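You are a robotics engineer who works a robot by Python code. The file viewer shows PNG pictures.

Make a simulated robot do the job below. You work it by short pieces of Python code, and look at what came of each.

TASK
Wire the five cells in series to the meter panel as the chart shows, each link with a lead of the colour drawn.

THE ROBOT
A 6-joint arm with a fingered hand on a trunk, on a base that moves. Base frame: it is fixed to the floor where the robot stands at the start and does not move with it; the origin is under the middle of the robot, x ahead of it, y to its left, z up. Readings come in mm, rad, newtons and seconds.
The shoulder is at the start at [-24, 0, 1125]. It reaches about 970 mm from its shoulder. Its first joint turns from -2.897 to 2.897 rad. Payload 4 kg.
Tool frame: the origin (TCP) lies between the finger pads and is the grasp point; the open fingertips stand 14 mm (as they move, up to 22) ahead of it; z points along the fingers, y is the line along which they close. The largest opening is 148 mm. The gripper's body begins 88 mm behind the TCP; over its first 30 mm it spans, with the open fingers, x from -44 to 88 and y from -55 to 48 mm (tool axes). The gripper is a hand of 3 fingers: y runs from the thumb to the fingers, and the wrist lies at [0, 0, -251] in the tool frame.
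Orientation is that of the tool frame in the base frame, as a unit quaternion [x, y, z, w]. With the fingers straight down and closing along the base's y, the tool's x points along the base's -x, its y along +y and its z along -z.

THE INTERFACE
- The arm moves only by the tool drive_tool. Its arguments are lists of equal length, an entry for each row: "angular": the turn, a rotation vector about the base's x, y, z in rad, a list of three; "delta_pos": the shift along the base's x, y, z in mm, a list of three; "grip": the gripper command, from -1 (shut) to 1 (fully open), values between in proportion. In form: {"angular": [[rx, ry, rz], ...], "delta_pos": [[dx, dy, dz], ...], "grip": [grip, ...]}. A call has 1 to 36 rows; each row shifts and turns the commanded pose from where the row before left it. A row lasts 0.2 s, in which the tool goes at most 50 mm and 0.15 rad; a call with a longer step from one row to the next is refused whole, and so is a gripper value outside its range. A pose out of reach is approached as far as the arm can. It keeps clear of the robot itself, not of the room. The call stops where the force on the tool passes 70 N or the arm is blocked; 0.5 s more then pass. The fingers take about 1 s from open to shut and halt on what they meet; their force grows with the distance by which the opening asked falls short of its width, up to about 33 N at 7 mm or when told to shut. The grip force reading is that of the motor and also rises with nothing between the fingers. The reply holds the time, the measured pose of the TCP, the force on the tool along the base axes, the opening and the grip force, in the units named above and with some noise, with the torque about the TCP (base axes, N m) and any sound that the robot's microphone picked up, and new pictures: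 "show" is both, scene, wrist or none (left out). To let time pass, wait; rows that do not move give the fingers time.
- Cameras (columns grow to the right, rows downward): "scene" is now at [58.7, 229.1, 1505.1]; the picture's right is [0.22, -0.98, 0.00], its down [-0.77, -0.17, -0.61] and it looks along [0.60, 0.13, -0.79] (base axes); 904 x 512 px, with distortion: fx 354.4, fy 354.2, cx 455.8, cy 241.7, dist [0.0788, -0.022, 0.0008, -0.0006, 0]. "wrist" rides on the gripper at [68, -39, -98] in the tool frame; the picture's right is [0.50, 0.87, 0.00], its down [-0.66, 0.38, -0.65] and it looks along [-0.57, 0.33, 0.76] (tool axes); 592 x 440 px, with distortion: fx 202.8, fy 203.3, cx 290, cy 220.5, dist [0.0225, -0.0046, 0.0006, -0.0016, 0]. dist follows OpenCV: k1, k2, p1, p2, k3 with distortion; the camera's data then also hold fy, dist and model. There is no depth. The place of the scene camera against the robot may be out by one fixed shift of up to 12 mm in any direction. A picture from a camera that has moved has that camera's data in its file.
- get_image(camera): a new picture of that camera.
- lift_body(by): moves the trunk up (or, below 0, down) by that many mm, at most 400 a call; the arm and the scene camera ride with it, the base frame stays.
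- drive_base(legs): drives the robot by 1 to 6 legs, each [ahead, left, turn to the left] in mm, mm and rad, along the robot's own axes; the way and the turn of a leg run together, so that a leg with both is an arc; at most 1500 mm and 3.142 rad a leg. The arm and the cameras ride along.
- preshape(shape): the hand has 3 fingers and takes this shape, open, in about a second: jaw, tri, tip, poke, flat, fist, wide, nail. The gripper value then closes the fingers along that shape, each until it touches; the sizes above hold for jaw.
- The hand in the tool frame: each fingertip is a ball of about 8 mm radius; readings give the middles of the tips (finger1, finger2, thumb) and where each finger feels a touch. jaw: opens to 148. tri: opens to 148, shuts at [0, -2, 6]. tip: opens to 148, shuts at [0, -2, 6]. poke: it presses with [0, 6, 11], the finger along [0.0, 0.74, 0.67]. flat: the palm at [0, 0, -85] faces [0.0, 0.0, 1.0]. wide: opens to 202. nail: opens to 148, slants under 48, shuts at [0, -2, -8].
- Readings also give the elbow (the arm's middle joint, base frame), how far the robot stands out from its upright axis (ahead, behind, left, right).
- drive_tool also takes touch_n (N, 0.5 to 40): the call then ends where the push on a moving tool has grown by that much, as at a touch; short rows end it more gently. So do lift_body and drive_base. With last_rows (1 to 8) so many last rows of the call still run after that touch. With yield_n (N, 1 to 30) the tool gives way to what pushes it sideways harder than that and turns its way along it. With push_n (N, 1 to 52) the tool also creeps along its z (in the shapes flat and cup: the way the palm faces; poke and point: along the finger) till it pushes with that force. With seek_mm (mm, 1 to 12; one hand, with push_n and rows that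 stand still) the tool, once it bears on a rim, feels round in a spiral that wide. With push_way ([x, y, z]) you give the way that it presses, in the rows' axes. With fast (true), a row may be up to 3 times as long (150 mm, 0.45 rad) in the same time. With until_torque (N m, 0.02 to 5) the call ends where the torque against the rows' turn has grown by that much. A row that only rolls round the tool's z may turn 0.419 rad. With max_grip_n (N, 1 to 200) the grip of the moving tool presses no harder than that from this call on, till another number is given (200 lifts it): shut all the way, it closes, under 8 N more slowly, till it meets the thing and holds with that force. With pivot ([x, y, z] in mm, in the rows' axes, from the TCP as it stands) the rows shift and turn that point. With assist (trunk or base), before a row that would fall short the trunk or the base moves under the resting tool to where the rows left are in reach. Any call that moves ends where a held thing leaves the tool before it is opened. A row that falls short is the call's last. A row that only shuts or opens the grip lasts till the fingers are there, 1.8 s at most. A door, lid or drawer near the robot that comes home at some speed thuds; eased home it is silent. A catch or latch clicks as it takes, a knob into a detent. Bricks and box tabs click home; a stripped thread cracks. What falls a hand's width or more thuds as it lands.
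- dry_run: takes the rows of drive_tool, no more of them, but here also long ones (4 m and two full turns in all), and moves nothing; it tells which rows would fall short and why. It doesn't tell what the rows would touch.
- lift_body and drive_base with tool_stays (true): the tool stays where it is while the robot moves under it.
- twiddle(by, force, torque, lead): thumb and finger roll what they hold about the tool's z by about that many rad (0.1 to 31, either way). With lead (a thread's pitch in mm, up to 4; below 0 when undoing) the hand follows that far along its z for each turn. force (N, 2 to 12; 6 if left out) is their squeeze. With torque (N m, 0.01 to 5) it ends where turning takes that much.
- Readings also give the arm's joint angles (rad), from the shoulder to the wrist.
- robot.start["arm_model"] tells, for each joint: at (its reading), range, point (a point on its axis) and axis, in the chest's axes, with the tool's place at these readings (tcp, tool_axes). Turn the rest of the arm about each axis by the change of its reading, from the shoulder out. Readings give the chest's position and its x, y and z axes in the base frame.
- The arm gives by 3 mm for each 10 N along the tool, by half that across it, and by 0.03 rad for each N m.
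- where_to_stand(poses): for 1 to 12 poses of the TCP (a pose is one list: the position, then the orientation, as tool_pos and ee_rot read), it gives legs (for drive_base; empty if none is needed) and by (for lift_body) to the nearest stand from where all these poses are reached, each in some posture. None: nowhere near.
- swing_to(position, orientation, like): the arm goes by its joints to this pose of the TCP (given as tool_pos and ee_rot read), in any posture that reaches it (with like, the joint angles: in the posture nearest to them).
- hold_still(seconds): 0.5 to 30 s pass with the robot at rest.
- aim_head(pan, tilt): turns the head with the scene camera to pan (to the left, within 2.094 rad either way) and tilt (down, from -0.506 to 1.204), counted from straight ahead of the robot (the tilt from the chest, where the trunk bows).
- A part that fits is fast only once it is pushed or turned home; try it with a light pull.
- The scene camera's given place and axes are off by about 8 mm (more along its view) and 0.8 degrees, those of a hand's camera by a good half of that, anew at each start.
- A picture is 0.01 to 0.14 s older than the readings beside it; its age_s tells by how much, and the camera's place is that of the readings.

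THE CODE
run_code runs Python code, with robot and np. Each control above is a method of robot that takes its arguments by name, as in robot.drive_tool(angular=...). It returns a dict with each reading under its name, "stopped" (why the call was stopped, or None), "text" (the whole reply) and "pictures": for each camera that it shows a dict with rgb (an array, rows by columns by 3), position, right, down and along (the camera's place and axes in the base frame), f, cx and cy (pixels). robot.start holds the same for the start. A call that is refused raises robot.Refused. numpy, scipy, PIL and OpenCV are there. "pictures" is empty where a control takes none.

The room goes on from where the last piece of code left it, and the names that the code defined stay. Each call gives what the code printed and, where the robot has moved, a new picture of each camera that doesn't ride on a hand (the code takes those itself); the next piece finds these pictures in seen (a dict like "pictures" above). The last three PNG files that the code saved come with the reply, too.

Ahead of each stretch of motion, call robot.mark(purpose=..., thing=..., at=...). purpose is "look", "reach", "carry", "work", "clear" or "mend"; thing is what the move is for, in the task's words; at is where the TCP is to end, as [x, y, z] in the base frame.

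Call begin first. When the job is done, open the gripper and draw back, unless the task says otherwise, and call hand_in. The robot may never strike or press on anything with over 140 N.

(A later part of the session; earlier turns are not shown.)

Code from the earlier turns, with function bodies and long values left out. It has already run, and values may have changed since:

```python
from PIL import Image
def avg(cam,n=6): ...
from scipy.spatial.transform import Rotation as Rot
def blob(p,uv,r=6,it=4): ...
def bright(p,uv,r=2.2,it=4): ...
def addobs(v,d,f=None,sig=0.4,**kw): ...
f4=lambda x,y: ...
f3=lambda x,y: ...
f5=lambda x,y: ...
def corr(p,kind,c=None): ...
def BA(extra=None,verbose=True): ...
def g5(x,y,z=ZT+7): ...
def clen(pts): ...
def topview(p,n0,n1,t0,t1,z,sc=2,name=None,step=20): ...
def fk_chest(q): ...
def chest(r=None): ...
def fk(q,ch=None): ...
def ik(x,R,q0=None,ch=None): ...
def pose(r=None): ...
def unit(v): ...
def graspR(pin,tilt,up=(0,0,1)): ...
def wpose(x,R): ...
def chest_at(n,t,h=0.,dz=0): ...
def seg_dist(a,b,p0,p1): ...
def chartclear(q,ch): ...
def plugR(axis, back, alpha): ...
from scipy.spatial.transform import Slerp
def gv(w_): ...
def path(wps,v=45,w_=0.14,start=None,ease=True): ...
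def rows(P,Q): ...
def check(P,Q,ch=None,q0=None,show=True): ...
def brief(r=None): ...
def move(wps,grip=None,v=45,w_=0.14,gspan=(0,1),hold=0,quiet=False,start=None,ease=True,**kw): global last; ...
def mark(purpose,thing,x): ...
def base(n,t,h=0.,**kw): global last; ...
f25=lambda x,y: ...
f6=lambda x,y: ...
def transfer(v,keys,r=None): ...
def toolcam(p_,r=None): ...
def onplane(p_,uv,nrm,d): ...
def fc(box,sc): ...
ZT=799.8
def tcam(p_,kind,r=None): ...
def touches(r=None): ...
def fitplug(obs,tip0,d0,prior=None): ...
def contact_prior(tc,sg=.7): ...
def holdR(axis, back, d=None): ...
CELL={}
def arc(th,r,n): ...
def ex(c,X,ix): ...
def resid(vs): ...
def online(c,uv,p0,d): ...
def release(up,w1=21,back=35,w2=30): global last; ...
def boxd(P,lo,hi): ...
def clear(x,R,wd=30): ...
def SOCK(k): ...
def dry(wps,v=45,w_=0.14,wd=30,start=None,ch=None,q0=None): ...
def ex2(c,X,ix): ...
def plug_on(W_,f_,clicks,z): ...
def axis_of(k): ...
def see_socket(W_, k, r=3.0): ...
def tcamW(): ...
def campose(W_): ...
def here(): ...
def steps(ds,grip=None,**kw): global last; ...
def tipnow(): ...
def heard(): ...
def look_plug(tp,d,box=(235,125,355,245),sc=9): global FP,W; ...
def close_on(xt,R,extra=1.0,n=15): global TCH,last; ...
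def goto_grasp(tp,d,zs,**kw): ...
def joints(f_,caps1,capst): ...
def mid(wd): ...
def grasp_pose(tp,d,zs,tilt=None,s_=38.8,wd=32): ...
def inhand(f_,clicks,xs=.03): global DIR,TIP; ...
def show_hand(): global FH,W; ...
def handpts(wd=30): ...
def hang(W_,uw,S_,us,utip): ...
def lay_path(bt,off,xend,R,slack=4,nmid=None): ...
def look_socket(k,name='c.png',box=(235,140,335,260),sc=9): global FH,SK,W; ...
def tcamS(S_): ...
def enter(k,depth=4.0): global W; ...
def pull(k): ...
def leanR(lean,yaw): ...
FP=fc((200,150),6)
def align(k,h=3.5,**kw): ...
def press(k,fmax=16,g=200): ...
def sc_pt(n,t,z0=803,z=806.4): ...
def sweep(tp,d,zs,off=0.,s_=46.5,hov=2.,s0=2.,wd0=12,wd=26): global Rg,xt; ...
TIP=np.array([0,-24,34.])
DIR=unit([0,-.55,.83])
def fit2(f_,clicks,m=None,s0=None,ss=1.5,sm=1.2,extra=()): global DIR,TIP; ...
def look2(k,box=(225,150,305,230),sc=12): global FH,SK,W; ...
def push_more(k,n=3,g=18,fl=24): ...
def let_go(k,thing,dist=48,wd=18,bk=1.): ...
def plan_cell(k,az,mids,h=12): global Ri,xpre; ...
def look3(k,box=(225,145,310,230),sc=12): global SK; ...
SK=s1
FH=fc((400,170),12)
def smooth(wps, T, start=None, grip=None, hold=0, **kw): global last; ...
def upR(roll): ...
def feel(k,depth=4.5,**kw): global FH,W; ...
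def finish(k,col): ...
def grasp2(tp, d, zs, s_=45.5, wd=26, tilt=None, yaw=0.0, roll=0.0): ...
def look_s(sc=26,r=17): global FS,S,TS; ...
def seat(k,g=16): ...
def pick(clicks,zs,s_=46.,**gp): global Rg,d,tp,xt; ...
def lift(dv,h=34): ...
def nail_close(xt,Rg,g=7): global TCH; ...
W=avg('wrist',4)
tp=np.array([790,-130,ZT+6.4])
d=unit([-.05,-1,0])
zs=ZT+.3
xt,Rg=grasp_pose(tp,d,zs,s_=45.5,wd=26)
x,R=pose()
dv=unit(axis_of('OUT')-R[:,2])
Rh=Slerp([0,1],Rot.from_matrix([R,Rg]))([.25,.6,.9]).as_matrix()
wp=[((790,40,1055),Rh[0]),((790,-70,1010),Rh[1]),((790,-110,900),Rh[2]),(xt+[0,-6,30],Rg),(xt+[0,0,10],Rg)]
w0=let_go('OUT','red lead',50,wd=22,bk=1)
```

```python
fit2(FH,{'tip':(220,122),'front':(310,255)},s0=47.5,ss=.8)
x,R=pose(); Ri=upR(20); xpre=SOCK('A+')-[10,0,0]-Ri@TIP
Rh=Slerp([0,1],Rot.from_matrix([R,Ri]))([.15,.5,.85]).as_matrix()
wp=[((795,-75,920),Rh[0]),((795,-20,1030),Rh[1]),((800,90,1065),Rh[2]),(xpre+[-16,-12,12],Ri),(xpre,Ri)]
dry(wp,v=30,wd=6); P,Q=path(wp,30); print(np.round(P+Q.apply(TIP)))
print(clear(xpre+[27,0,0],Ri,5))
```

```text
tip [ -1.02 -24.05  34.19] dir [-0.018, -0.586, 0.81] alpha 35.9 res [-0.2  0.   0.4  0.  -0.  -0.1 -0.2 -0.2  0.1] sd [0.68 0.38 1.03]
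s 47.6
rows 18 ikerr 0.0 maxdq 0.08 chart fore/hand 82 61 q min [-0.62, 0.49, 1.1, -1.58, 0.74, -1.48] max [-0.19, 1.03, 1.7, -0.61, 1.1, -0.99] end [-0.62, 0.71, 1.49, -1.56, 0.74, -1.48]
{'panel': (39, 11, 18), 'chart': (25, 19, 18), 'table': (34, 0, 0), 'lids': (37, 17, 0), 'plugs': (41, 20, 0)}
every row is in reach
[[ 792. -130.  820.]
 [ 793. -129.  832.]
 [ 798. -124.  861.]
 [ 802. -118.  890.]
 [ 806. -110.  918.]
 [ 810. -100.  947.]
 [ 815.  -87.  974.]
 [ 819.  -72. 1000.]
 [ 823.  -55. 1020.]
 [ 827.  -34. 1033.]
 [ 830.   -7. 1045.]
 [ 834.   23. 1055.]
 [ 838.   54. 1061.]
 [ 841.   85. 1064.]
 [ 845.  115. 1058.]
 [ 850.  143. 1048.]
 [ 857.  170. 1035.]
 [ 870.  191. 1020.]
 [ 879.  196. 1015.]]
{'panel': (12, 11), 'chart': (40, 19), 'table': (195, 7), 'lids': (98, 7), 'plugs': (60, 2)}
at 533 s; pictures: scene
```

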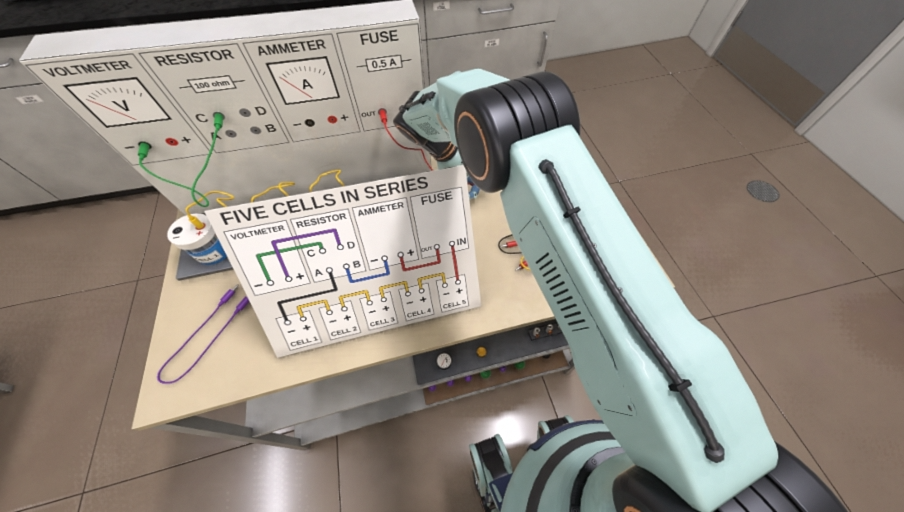

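```python
mark('carry','red plug to ammeter +',xpre)
move(wp,v=30,hold=2)
look3('A+')
```

```text
t=537.5 x [ 837.57  196.19 1013.5 ] z [0.807, -0.206, -0.554] y [-0.59, -0.251, -0.767] F [ 0.51 -0.89 -0.4 ] w 4.9 gf 9.3 tips [[8.4, 3.8, -9.2], [-9.3, 4.9, -8.7], [0.2, -6.9, -10.6]] stop None
  | mean force: [0.14, 0.25, -0.24]
  | touch: [[3.0, 4.3, -3.7], [-3.0, 3.3, -4.1], [0.3, -1.9, -5.3]]
  | joints allow a turn about the tool's z of: [4.363, -1.396]
  | stops so far: 1
socket [ 888.73  195.46 1014.12] off [ 0.  -0.7 -0.5] [[3.0, 4.3, -3.7], [-3.0, 3.3, -4.1], [0.3, -1.9, -5.3]]
pred [[412.0, 343.0], [538.0, 520.0], [783.0, 868.0], [887.0, 1016.0]] sock [[321.0, 253.0]] tip-SK [-8.57 -0.9  -1.5 ]
at 538 s; pictures: scene, c.png
```

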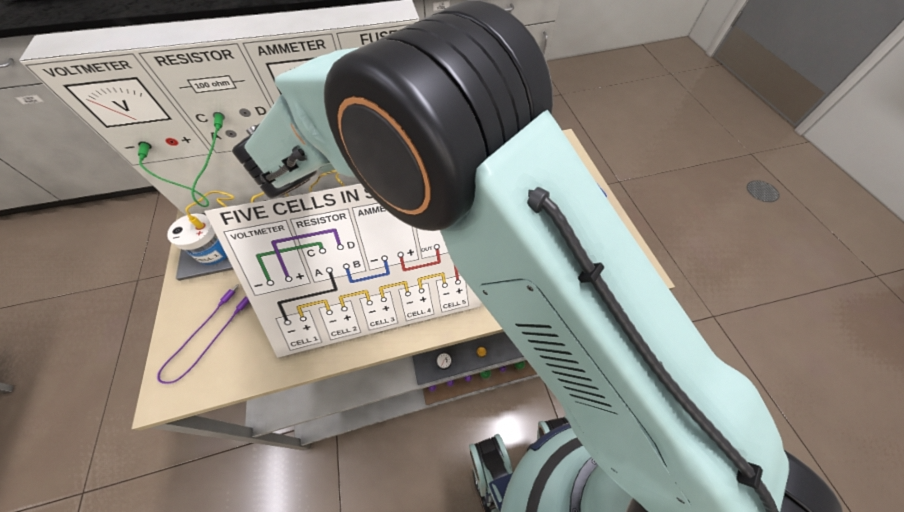

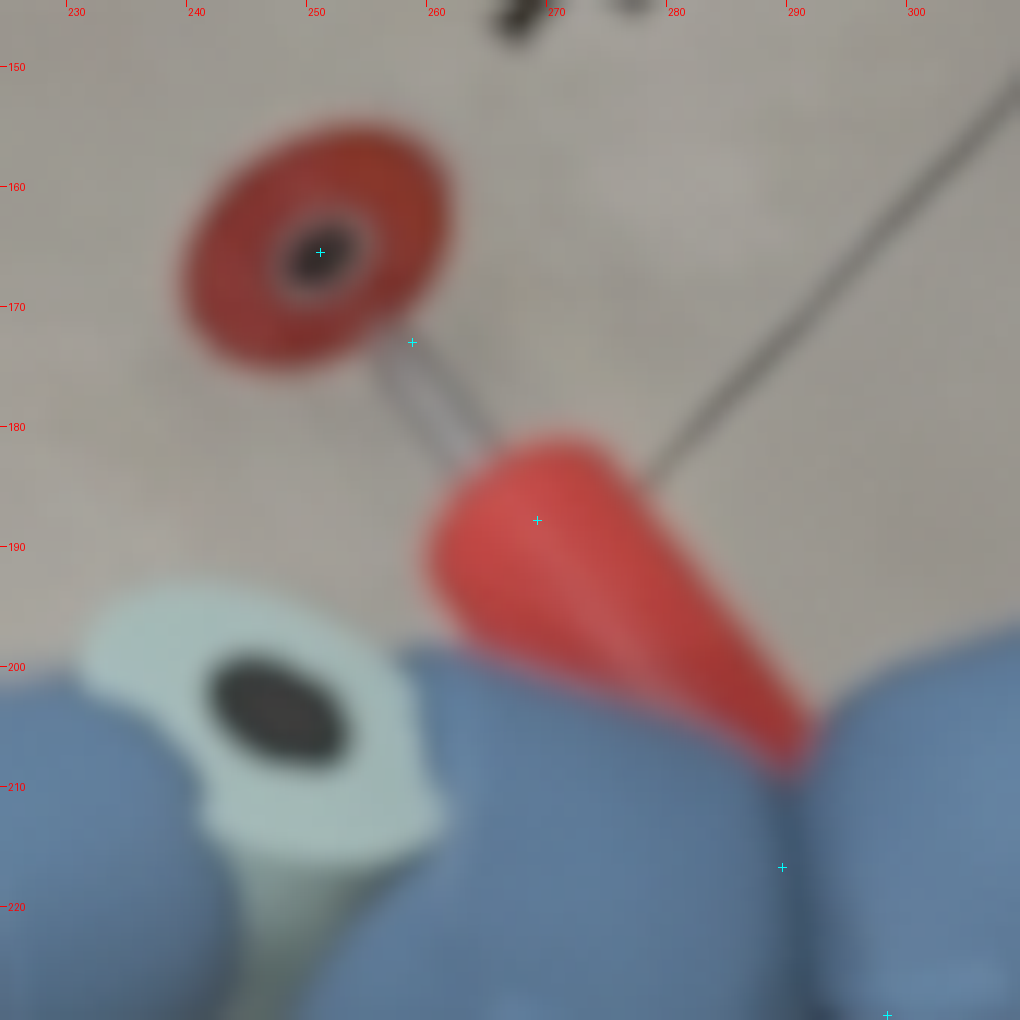

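```python
fit2(FH,{'tip':(393,343),'front':(522,522)},s0=47.5,ss=.8)
x,R=here(); print('dir',R@DIR,'tip-SK',tipnow()-SK)
mark('work','red plug into ammeter +',SK+[15.5,0,0]-R@TIP)
feel('A+')
```

```text
tip [ -1.42 -25.07  33.77] dir [-0.026, -0.606, 0.795] alpha 37.4 res [-0.1  0.1  0.2 -0.2  0.  -0.2 -0.1 -0.1 -0. ] sd [0.69 0.38 1.04]
s 47.5
dir [1.   0.01 0.02] tip-SK [-8.3  -0.18 -0.61]
lat [0.   0.18 0.61] h 8.3
tip-socket [-0.48  2.33  1.64] F [-0.46  0.4   0.9 ] touch [[3.8, 4.5, -3.5], [-3.1, 3.6, -3.2], [-0.5, -2.0, -5.8]]
at 540 s; pictures: scene, c.png
```

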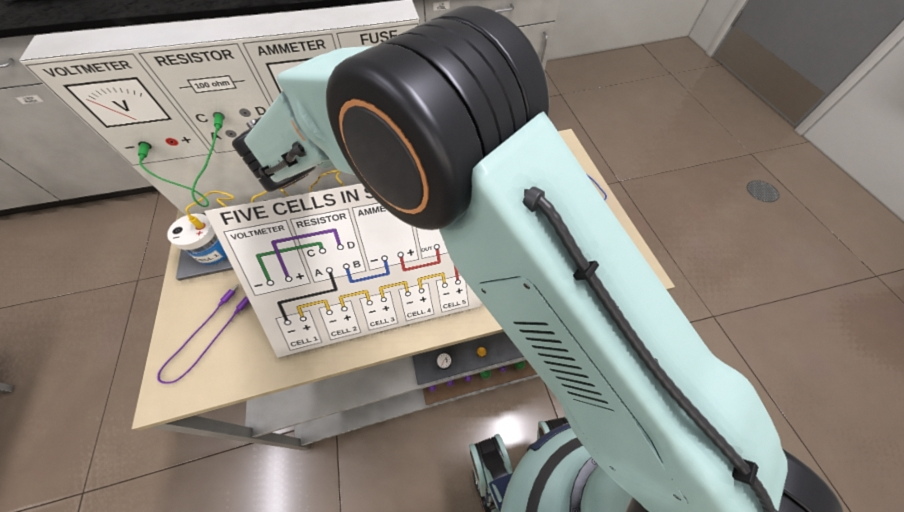

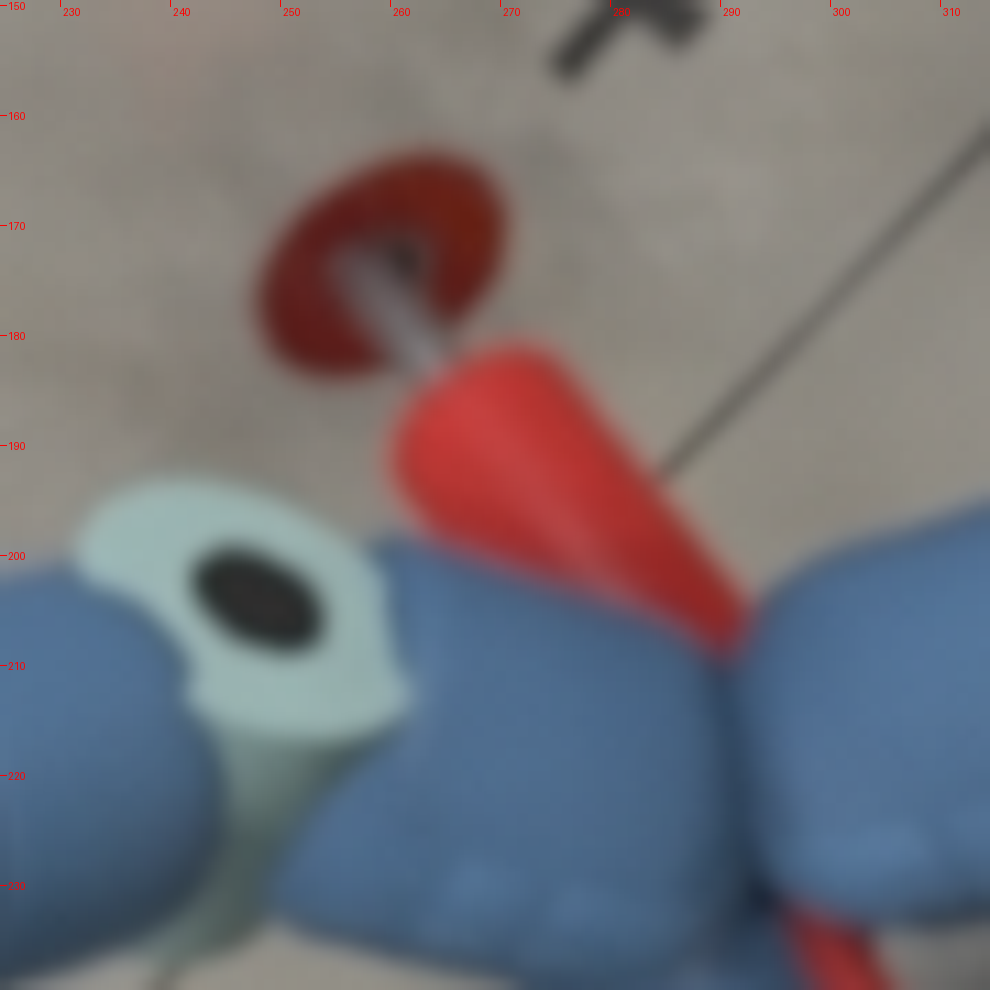

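```python
SK=see_socket(W,'A+'); fit2(FH,{'tip':(350,263),'front':(478,428)},s0=47.5,ss=.8)
e=SK-tipnow(); print(SK,e)
steps([np.array([-1.2,e[1]*.5,e[2]*.5]),np.array([0,e[1]*.5,e[2]*.5]),0*e]); print(SK-tipnow())
feel('A+')
```

```text
tip [ -1.85 -25.5   33.53] dir [-0.038, -0.627, 0.778] alpha 38.9 res [ 0.1  0.2 -0.2 -0.5  0.  -0.2  0.1  0.  -0.2] sd [0.69 0.38 1.05]
s 47.3
[ 888.73  197.86 1012.92] [ 0.42 -0.5  -3.16]
[ 1.9   1.71 -0.27]
lat [ 0.    1.71 -0.27] h 1.9
tip-socket [ 4.13 -0.16  0.36] F [-1.93 -1.06  0.4 ] None [[3.1, 3.7, -4.6], [-2.1, 3.4, -4.0], [-0.4, -3.1, -5.9]]
at 542 s; pictures: scene, c.png
```

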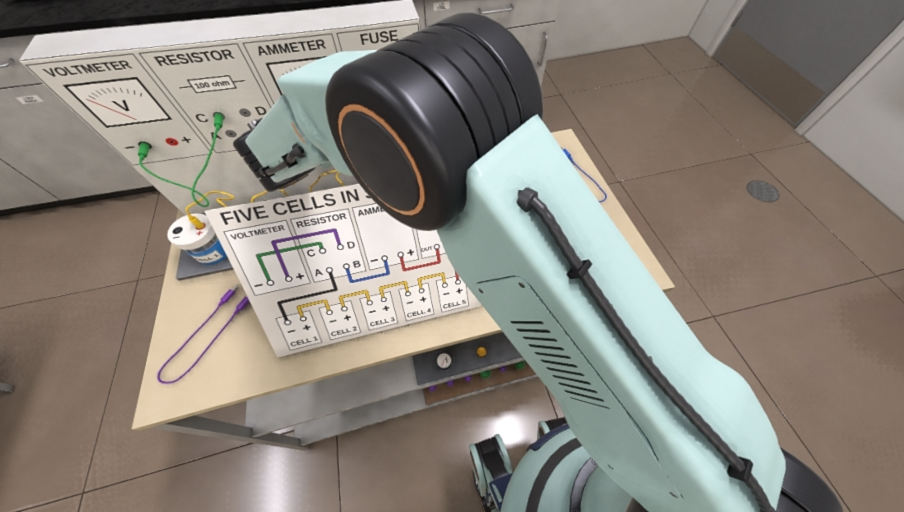

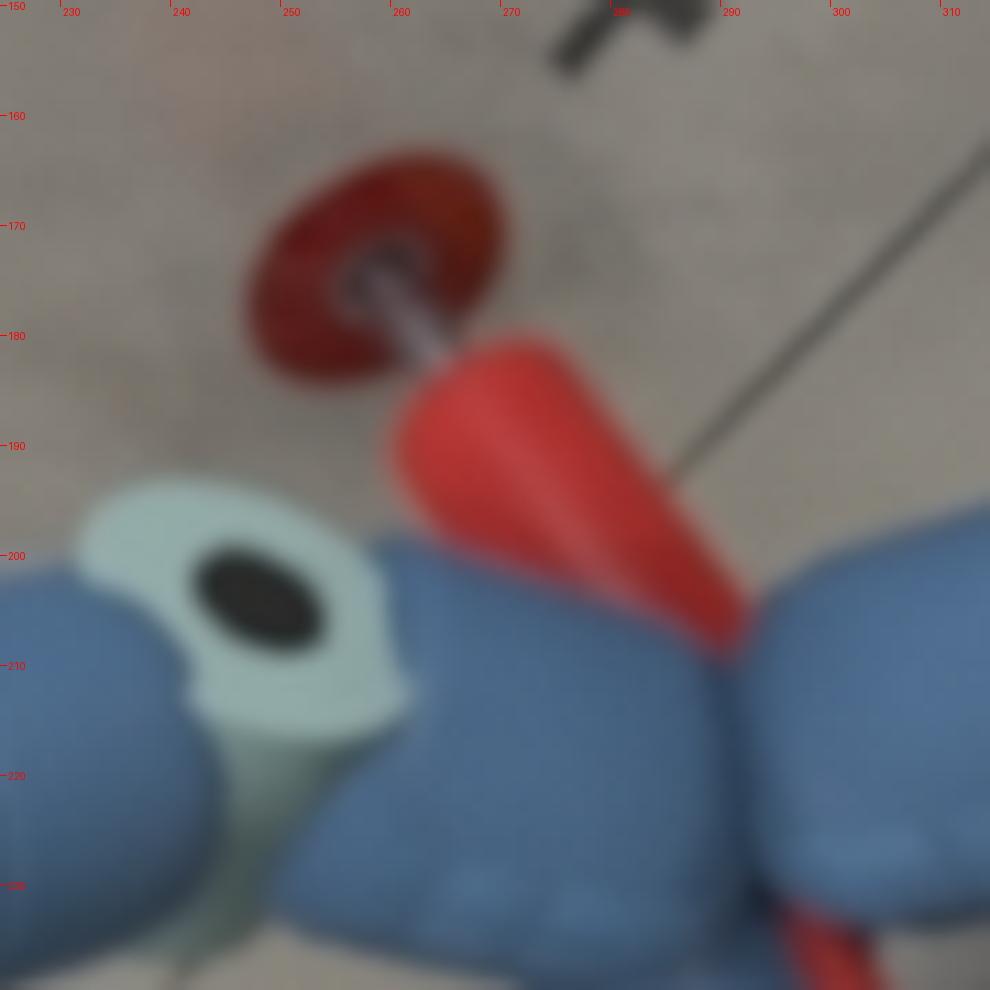

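```python
finish('A+','red')
```

```text
depth 12.8 F [-16.11  -0.53   1.4 ] None [] [[3.9, 4.2, -2.5], [-3.5, 3.1, -4.6], None]
depth 14.9 F [-12.87  -0.98   2.5 ] [] [[3.6, 3.1, -2.5], [-2.7, 3.2, -3.8], None]
depth 17.7 F [-14.27  -0.59   1.3 ] ['heard: snap'] [[4.6, 3.6, -3.1], [-3.2, 4.0, -4.5], None]
snap True
pull 2.0 N, moved 1.3 []
True
at 547 s; pictures: scene, w.png
```

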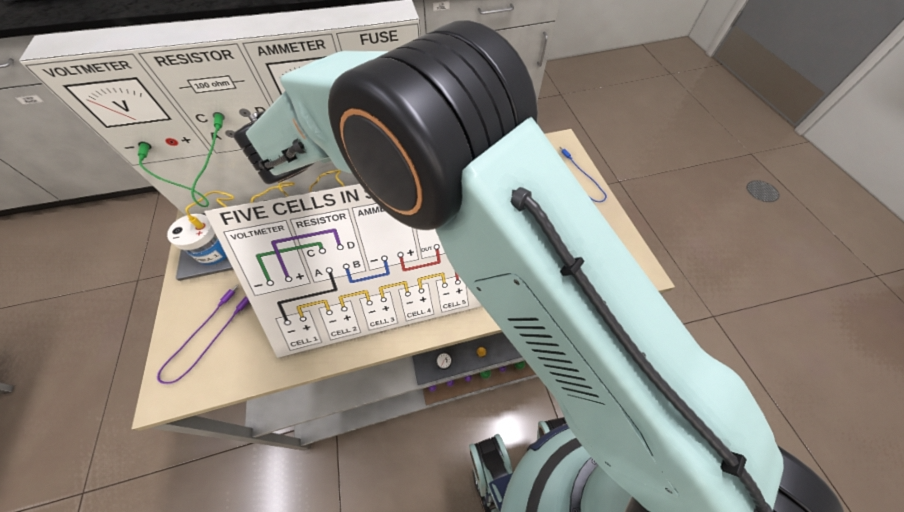

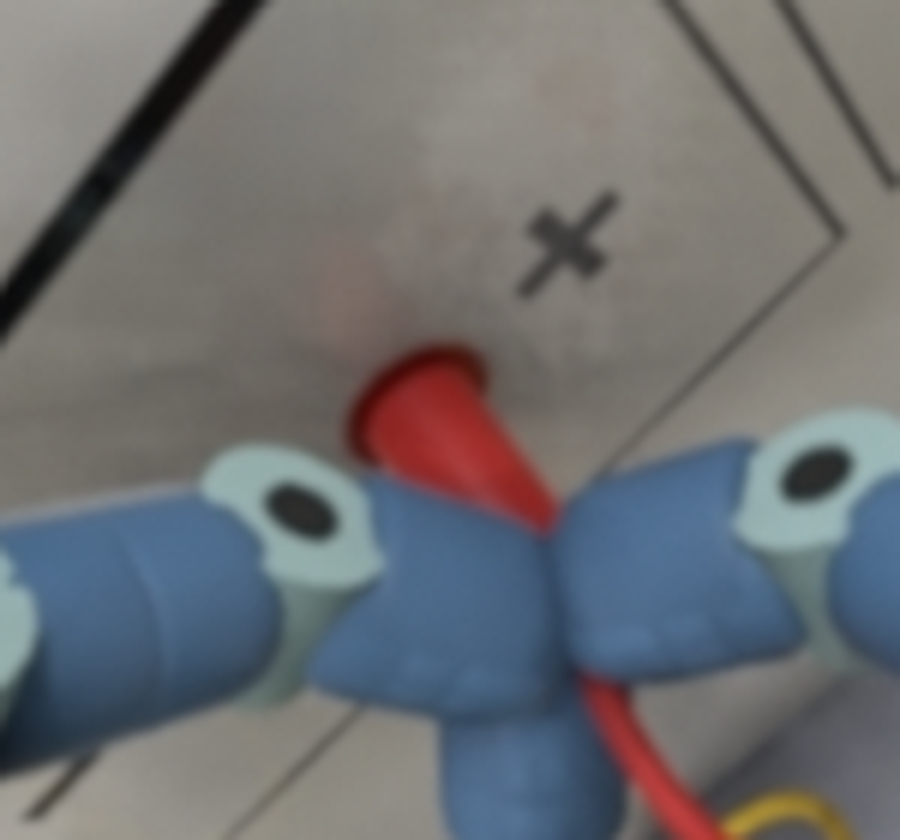

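```python
tp=np.array([673,-256,ZT+6.4]); d=unit([27,-34,0]); zs=ZT+.5
xt,Rg=grasp_pose(tp,d,zs,s_=45.5,wd=26); print(xt,clear(xt,Rg,26))
x,R=pose(); dv=unit(axis_of('A+')-R[:,2]); w0=[(x+dv*18,R),(x+dv*50,R)]
Rh=Slerp([0,1],Rot.from_matrix([R,Rg]))([.3,.7]).as_matrix()
xh=xt+[-25,15,95]
wp=[((785,70,1070),Rh[0]),((720,-130,1020),Rh[1]),(xh,Rg)]
dry(w0+wp,v=42,wd=26)
```

```text
[ 653.   -230.82  806.69] {'panel': (269, 7), 'chart': (80, 20), 'table': (1, 0), 'lids': (210, 7), 'plugs': (310, 20)}
rows 16 ikerr 0.0 maxdq 0.18 chart fore/hand 91 61 q min [-0.67, 0.3, 1.37, -1.56, 0.37, -1.57] max [0.07, 0.77, 2.21, -1.22, 0.79, -0.83] end [0.07, 0.42, 2.21, -1.56, 0.37, -0.83]
{'panel': (7, 11, 0), 'chart': (24, 18, 2), 'table': (96, 0, 16), 'lids': (89, 7, 0), 'plugs': (2, 0, 0)}
every row is in reach
at 547 s; pictures: scene
```

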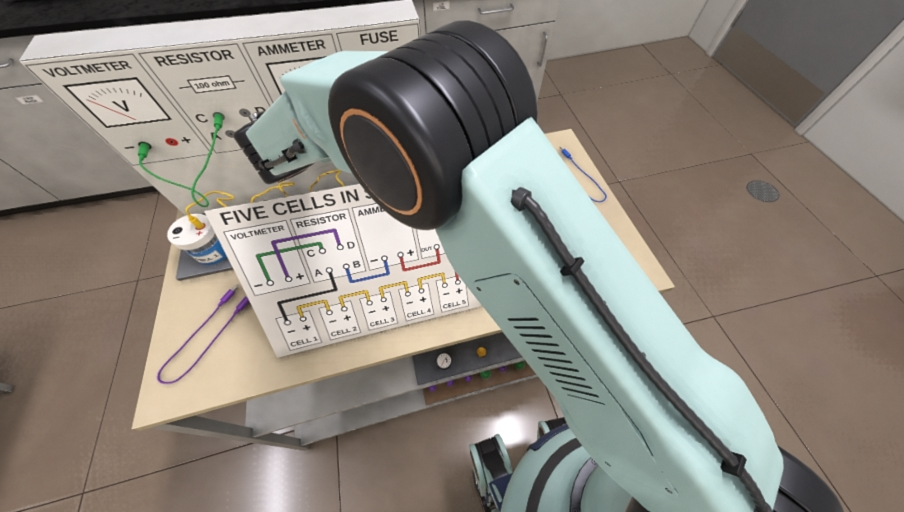

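```python
w0=let_go('A+','red lead',50,wd=22,bk=1)
mark('reach','yellow lead for cells 4 and 5',xt)
move(w0+wp,grip=gv(26),v=40,hold=1)
W=avg('wrist',6); topview(corr(W,'w'),530,730,-320,-70,ZT+3,4.5,'c.png')
Image.fromarray(W['rgb']).resize((1184,880),Image.BICUBIC).save('w.png')
```

```text
t=552.3 x [ 628.24 -216.45  902.8 ] z [0.31, -0.388, -0.868] y [-0.535, 0.683, -0.496] F [0.24 0.2  0.3 ] w 23.3 gf 0.1 tips [[17.0, 10.1, -8.2], [-17.9, 10.3, -8.3], [0.5, -19.9, -9.1]] stop None
  | joints allow a turn about the tool's z of: [3.84, -2.094]
  | stops so far: 1
at 552 s; pictures: scene, c.png, w.png
```

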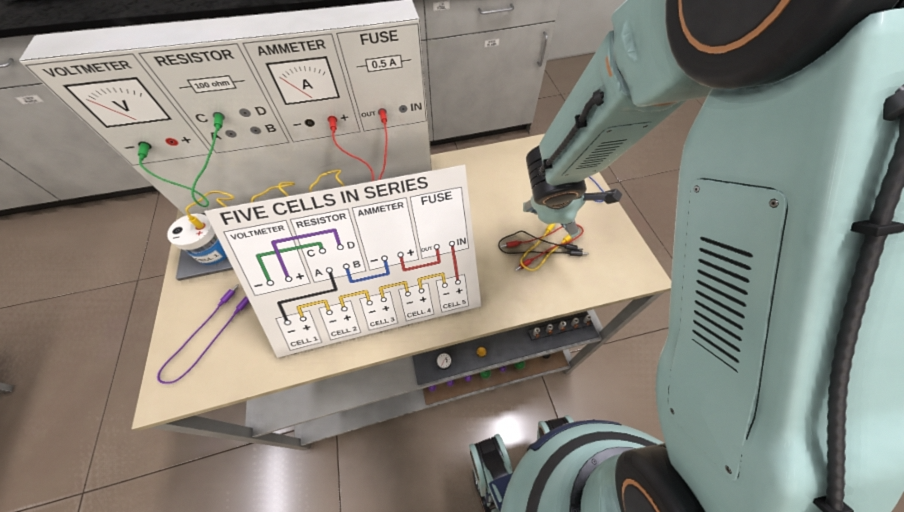

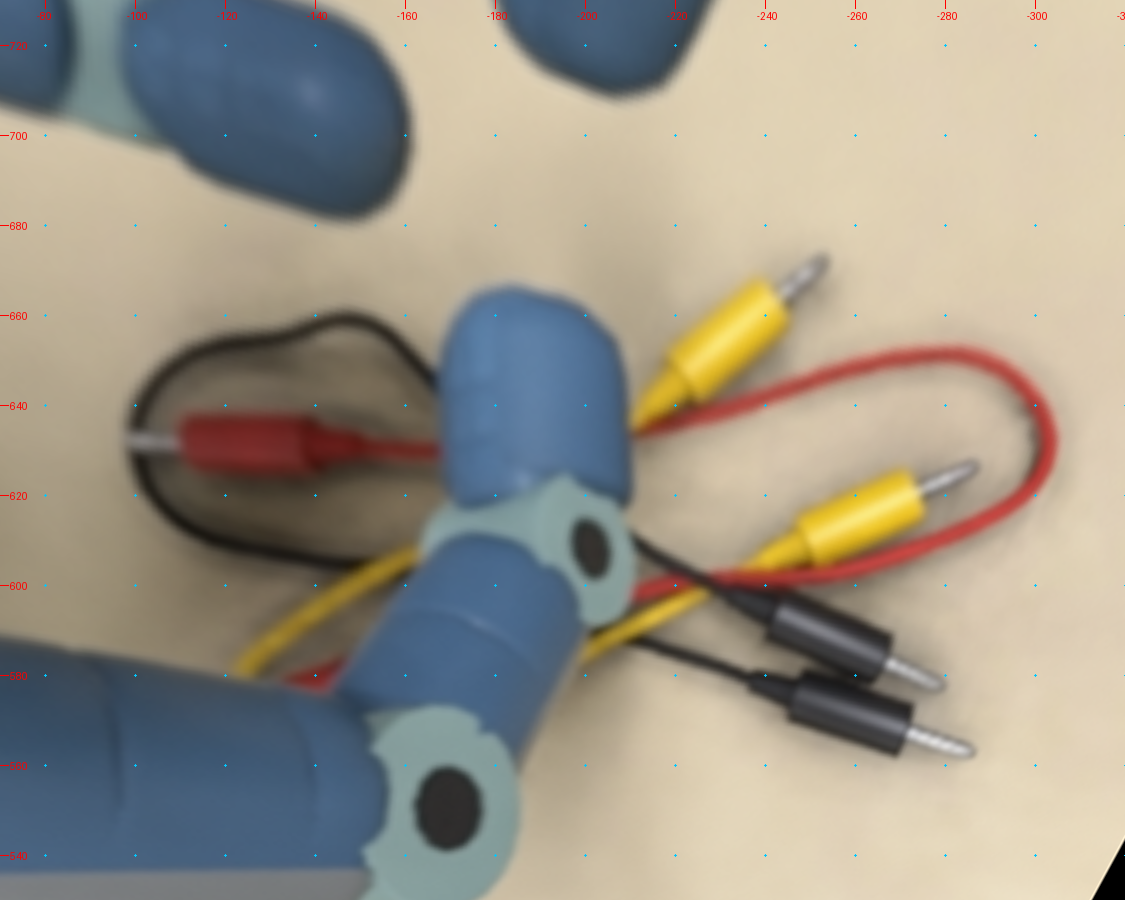

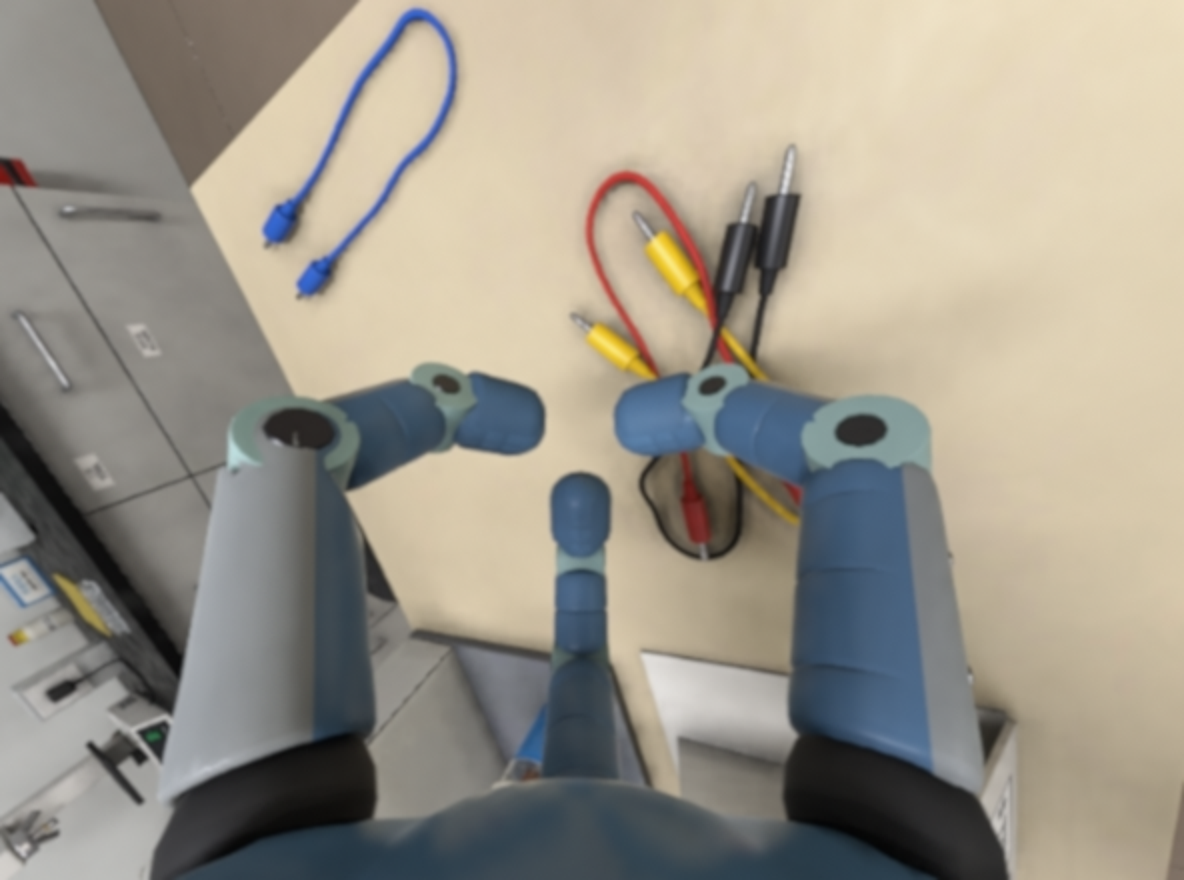

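```python
S=avg('scene',16); topview(corr(S,'s'),530,730,-320,-70,ZT+3,4.5,'s.png')
```

```text
at 552 s; pictures: s.png
```

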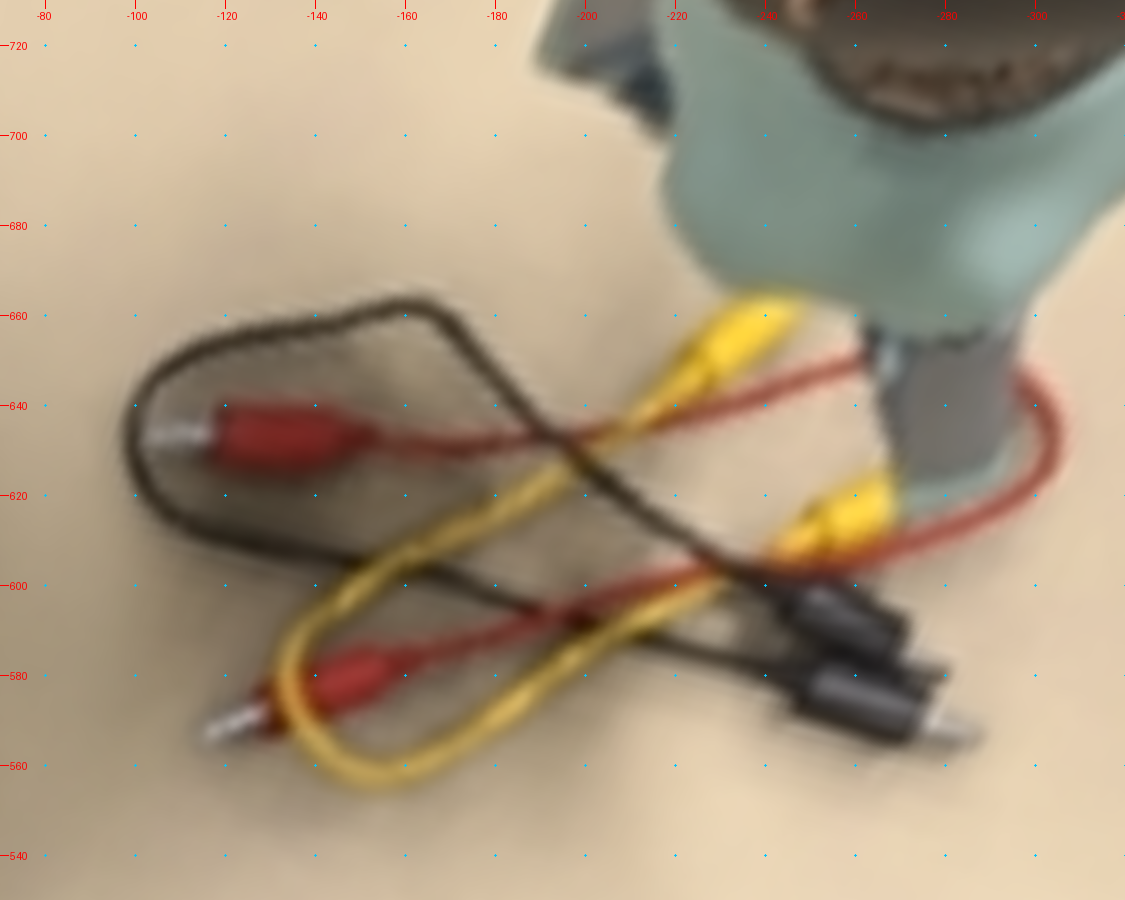

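```python
tp=np.array([672,-253.5,ZT+6.4]); d=unit([.64,-.77,0])
xa,Rg=grasp_pose(tp,d,zs,s_=2,wd=16)
move([(xa+[-5,5,40],Rg),(xa+[0,0,14],Rg)],grip=gv(16),v=25,hold=2)
look_plug(tp,d,(245,165,365,285))
```

```text
t=554.1 x [ 677.37 -259.65  818.9 ] z [0.318, -0.385, -0.867] y [-0.557, 0.664, -0.499] F [-0.57  0.23 -0.4 ] w 15.4 gf 0.2 tips [[13.0, 7.4, -7.9], [-12.7, 7.8, -7.9], [-0.4, -16.0, -7.1]] stop None
  | mean force: [-0.16, 0.05, -0.46]
  | joints allow a turn about the tool's z of: [3.665, -2.443]
  | stops so far: 1
pred {'tip': [571.0, 491.0], 'front': [733.0, 630.0], 'back': [1020.0, 878.0], 'rel': [1132.0, 974.0]}
at 554 s; pictures: scene, c.png
```

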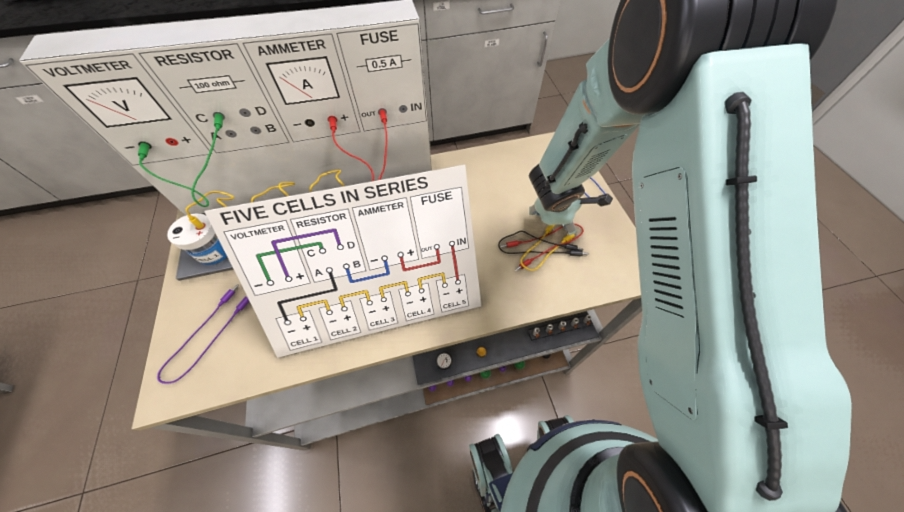

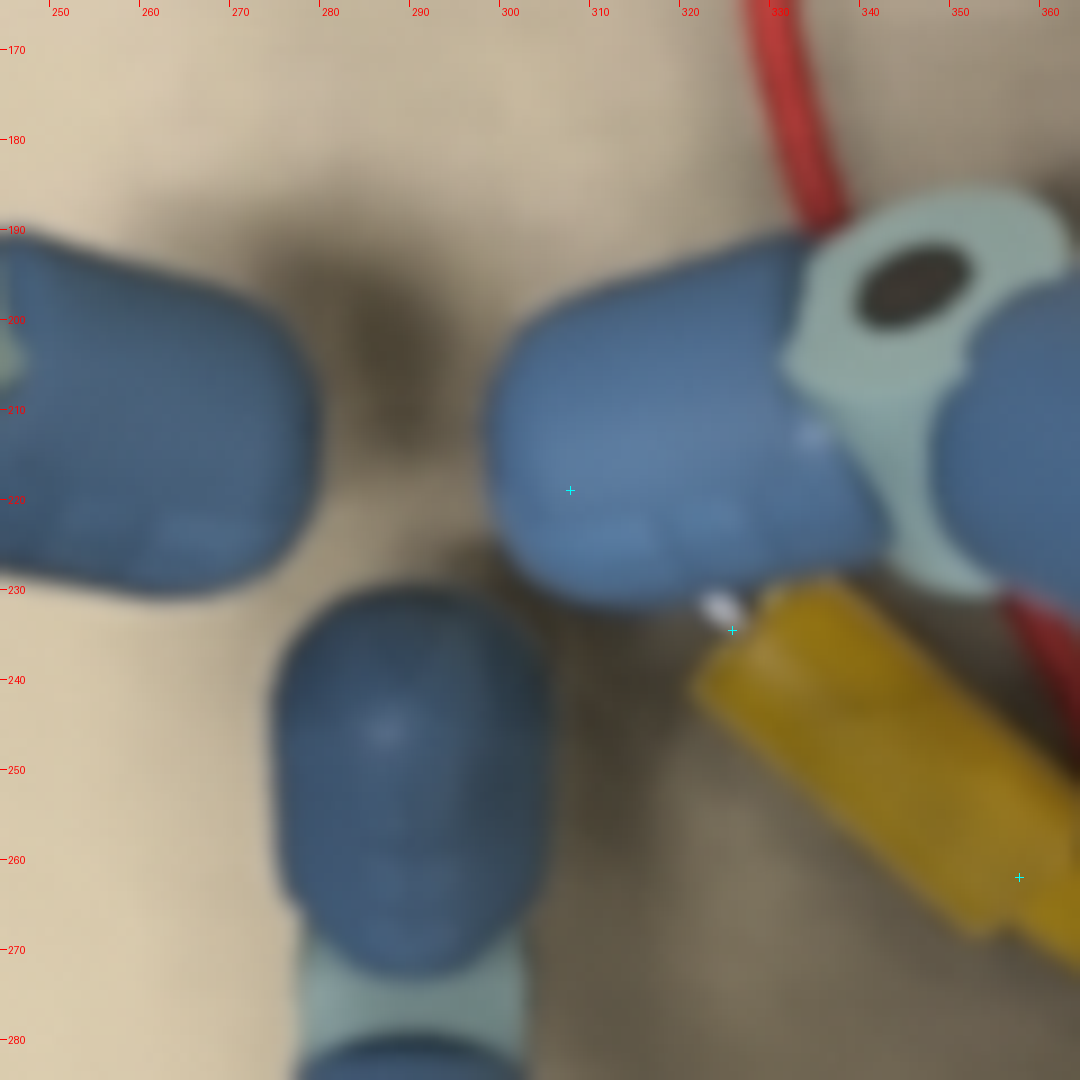

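```python
tp,d=plug_on(W,FP,{'front':(745,627),'back':(1035,878)},zs); d=unit(d+unit([.64,-.77,0]))
sweep(tp,d,zs,wd0=16)
look_plug(tp,d,(225,125,345,245))
```

```text
plug tip [ 670.79 -253.92  806.7 ] dir [ 0.64 -0.77 -0.  ] scale 1.00
t=557.1 x [ 649.13 -227.12  807.4 ] z [0.325, -0.387, -0.863] y [-0.552, 0.663, -0.506] F [ 0.1 -1.   0.9] w 26.1 gf 0.2 tips [[17.4, 11.0, -7.9], [-18.5, 10.5, -7.4], [0.8, -21.4, -8.0]] stop None
  | joints allow a turn about the tool's z of: [3.316, -2.618]
  | stops so far: 1
pred {'tip': [216.0, 503.0], 'front': [379.0, 647.0], 'back': [666.0, 900.0], 'rel': [777.0, 998.0]}
at 557 s; pictures: scene, c.png
```

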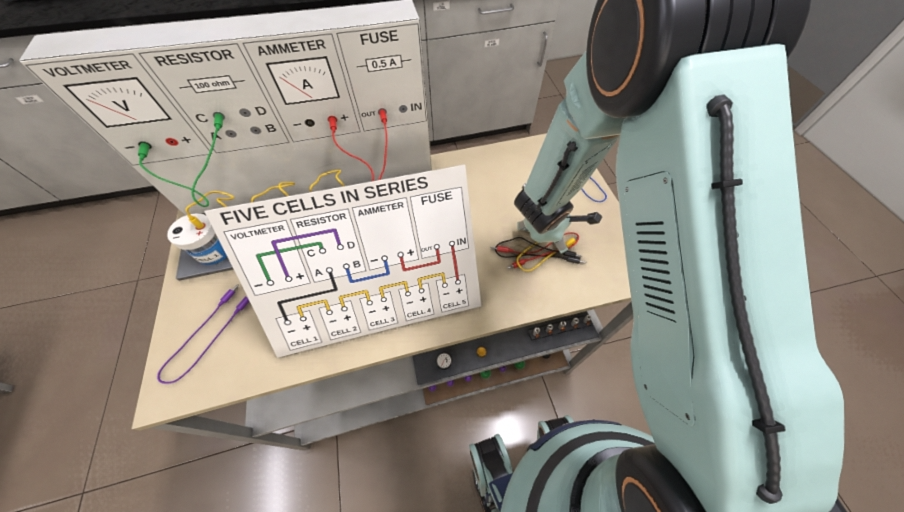

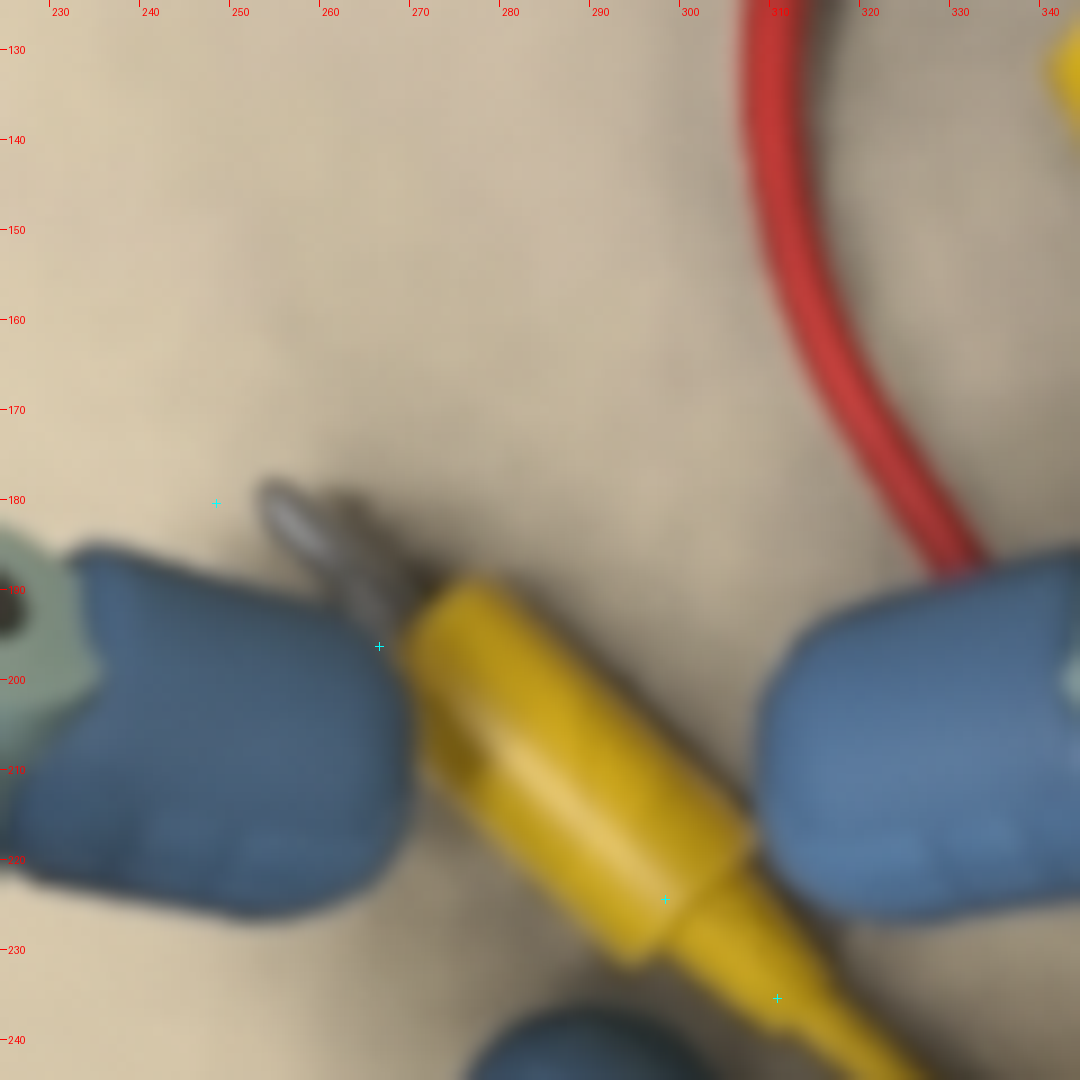

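```python
pick({'tip':(268,492),'front':(425,640),'back':(697,900),'rel':(807,1007)},zs)
if all(touches()[:2]):
    mark('carry','yellow lead to cell 5 -',CELL['5-']+[0,0,55])
    lift((0,0))
    Image.fromarray(W['rgb']).resize((1184,880),Image.BICUBIC).save('w.png')
```

```text
plug tip [ 666.53 -254.46  806.7 ] dir [ 0.6 -0.8 -0. ] scale 0.98
[-1.48 -0.69 -0.74] turn 3.0
down [-0.41  1.42  0.82] [ 0.53 -0.09  1.6 ] [None, None, None]
down [-0.69  1.37  0.52] [1.77 0.22 2.9 ] [None, [-18.7, 15.2, -1.0], None]
closed [[9.0, 5.1, -6.7], [-10.9, 5.6, -6.3], [0.6, -14.5, -7.8]] [[5.4, 2.4, -0.1], [-6.7, 3.7, -0.8], [-2.1, -10.0, -1.0]] 4.9 [-0.23 -0.57 10.1 ]
t=562.7 x [ 644.29 -224.3   837.7 ] z [0.297, -0.403, -0.866] y [-0.521, 0.691, -0.5] F [-0.24 -0.2   0.7 ] w 4.2 gf 9.0 tips [[7.7, 1.6, -7.7], [-8.5, 2.1, -7.2], [0.0, -8.6, -10.5]] stop None
  | touch: [[3.1, 1.0, -4.3], [-3.2, 1.9, -3.6], [1.0, -4.1, -5.4]]
  | joints allow a turn about the tool's z of: [3.491, -2.443]
  | stops so far: 1
at 563 s; pictures: scene, c.png, w.png
```

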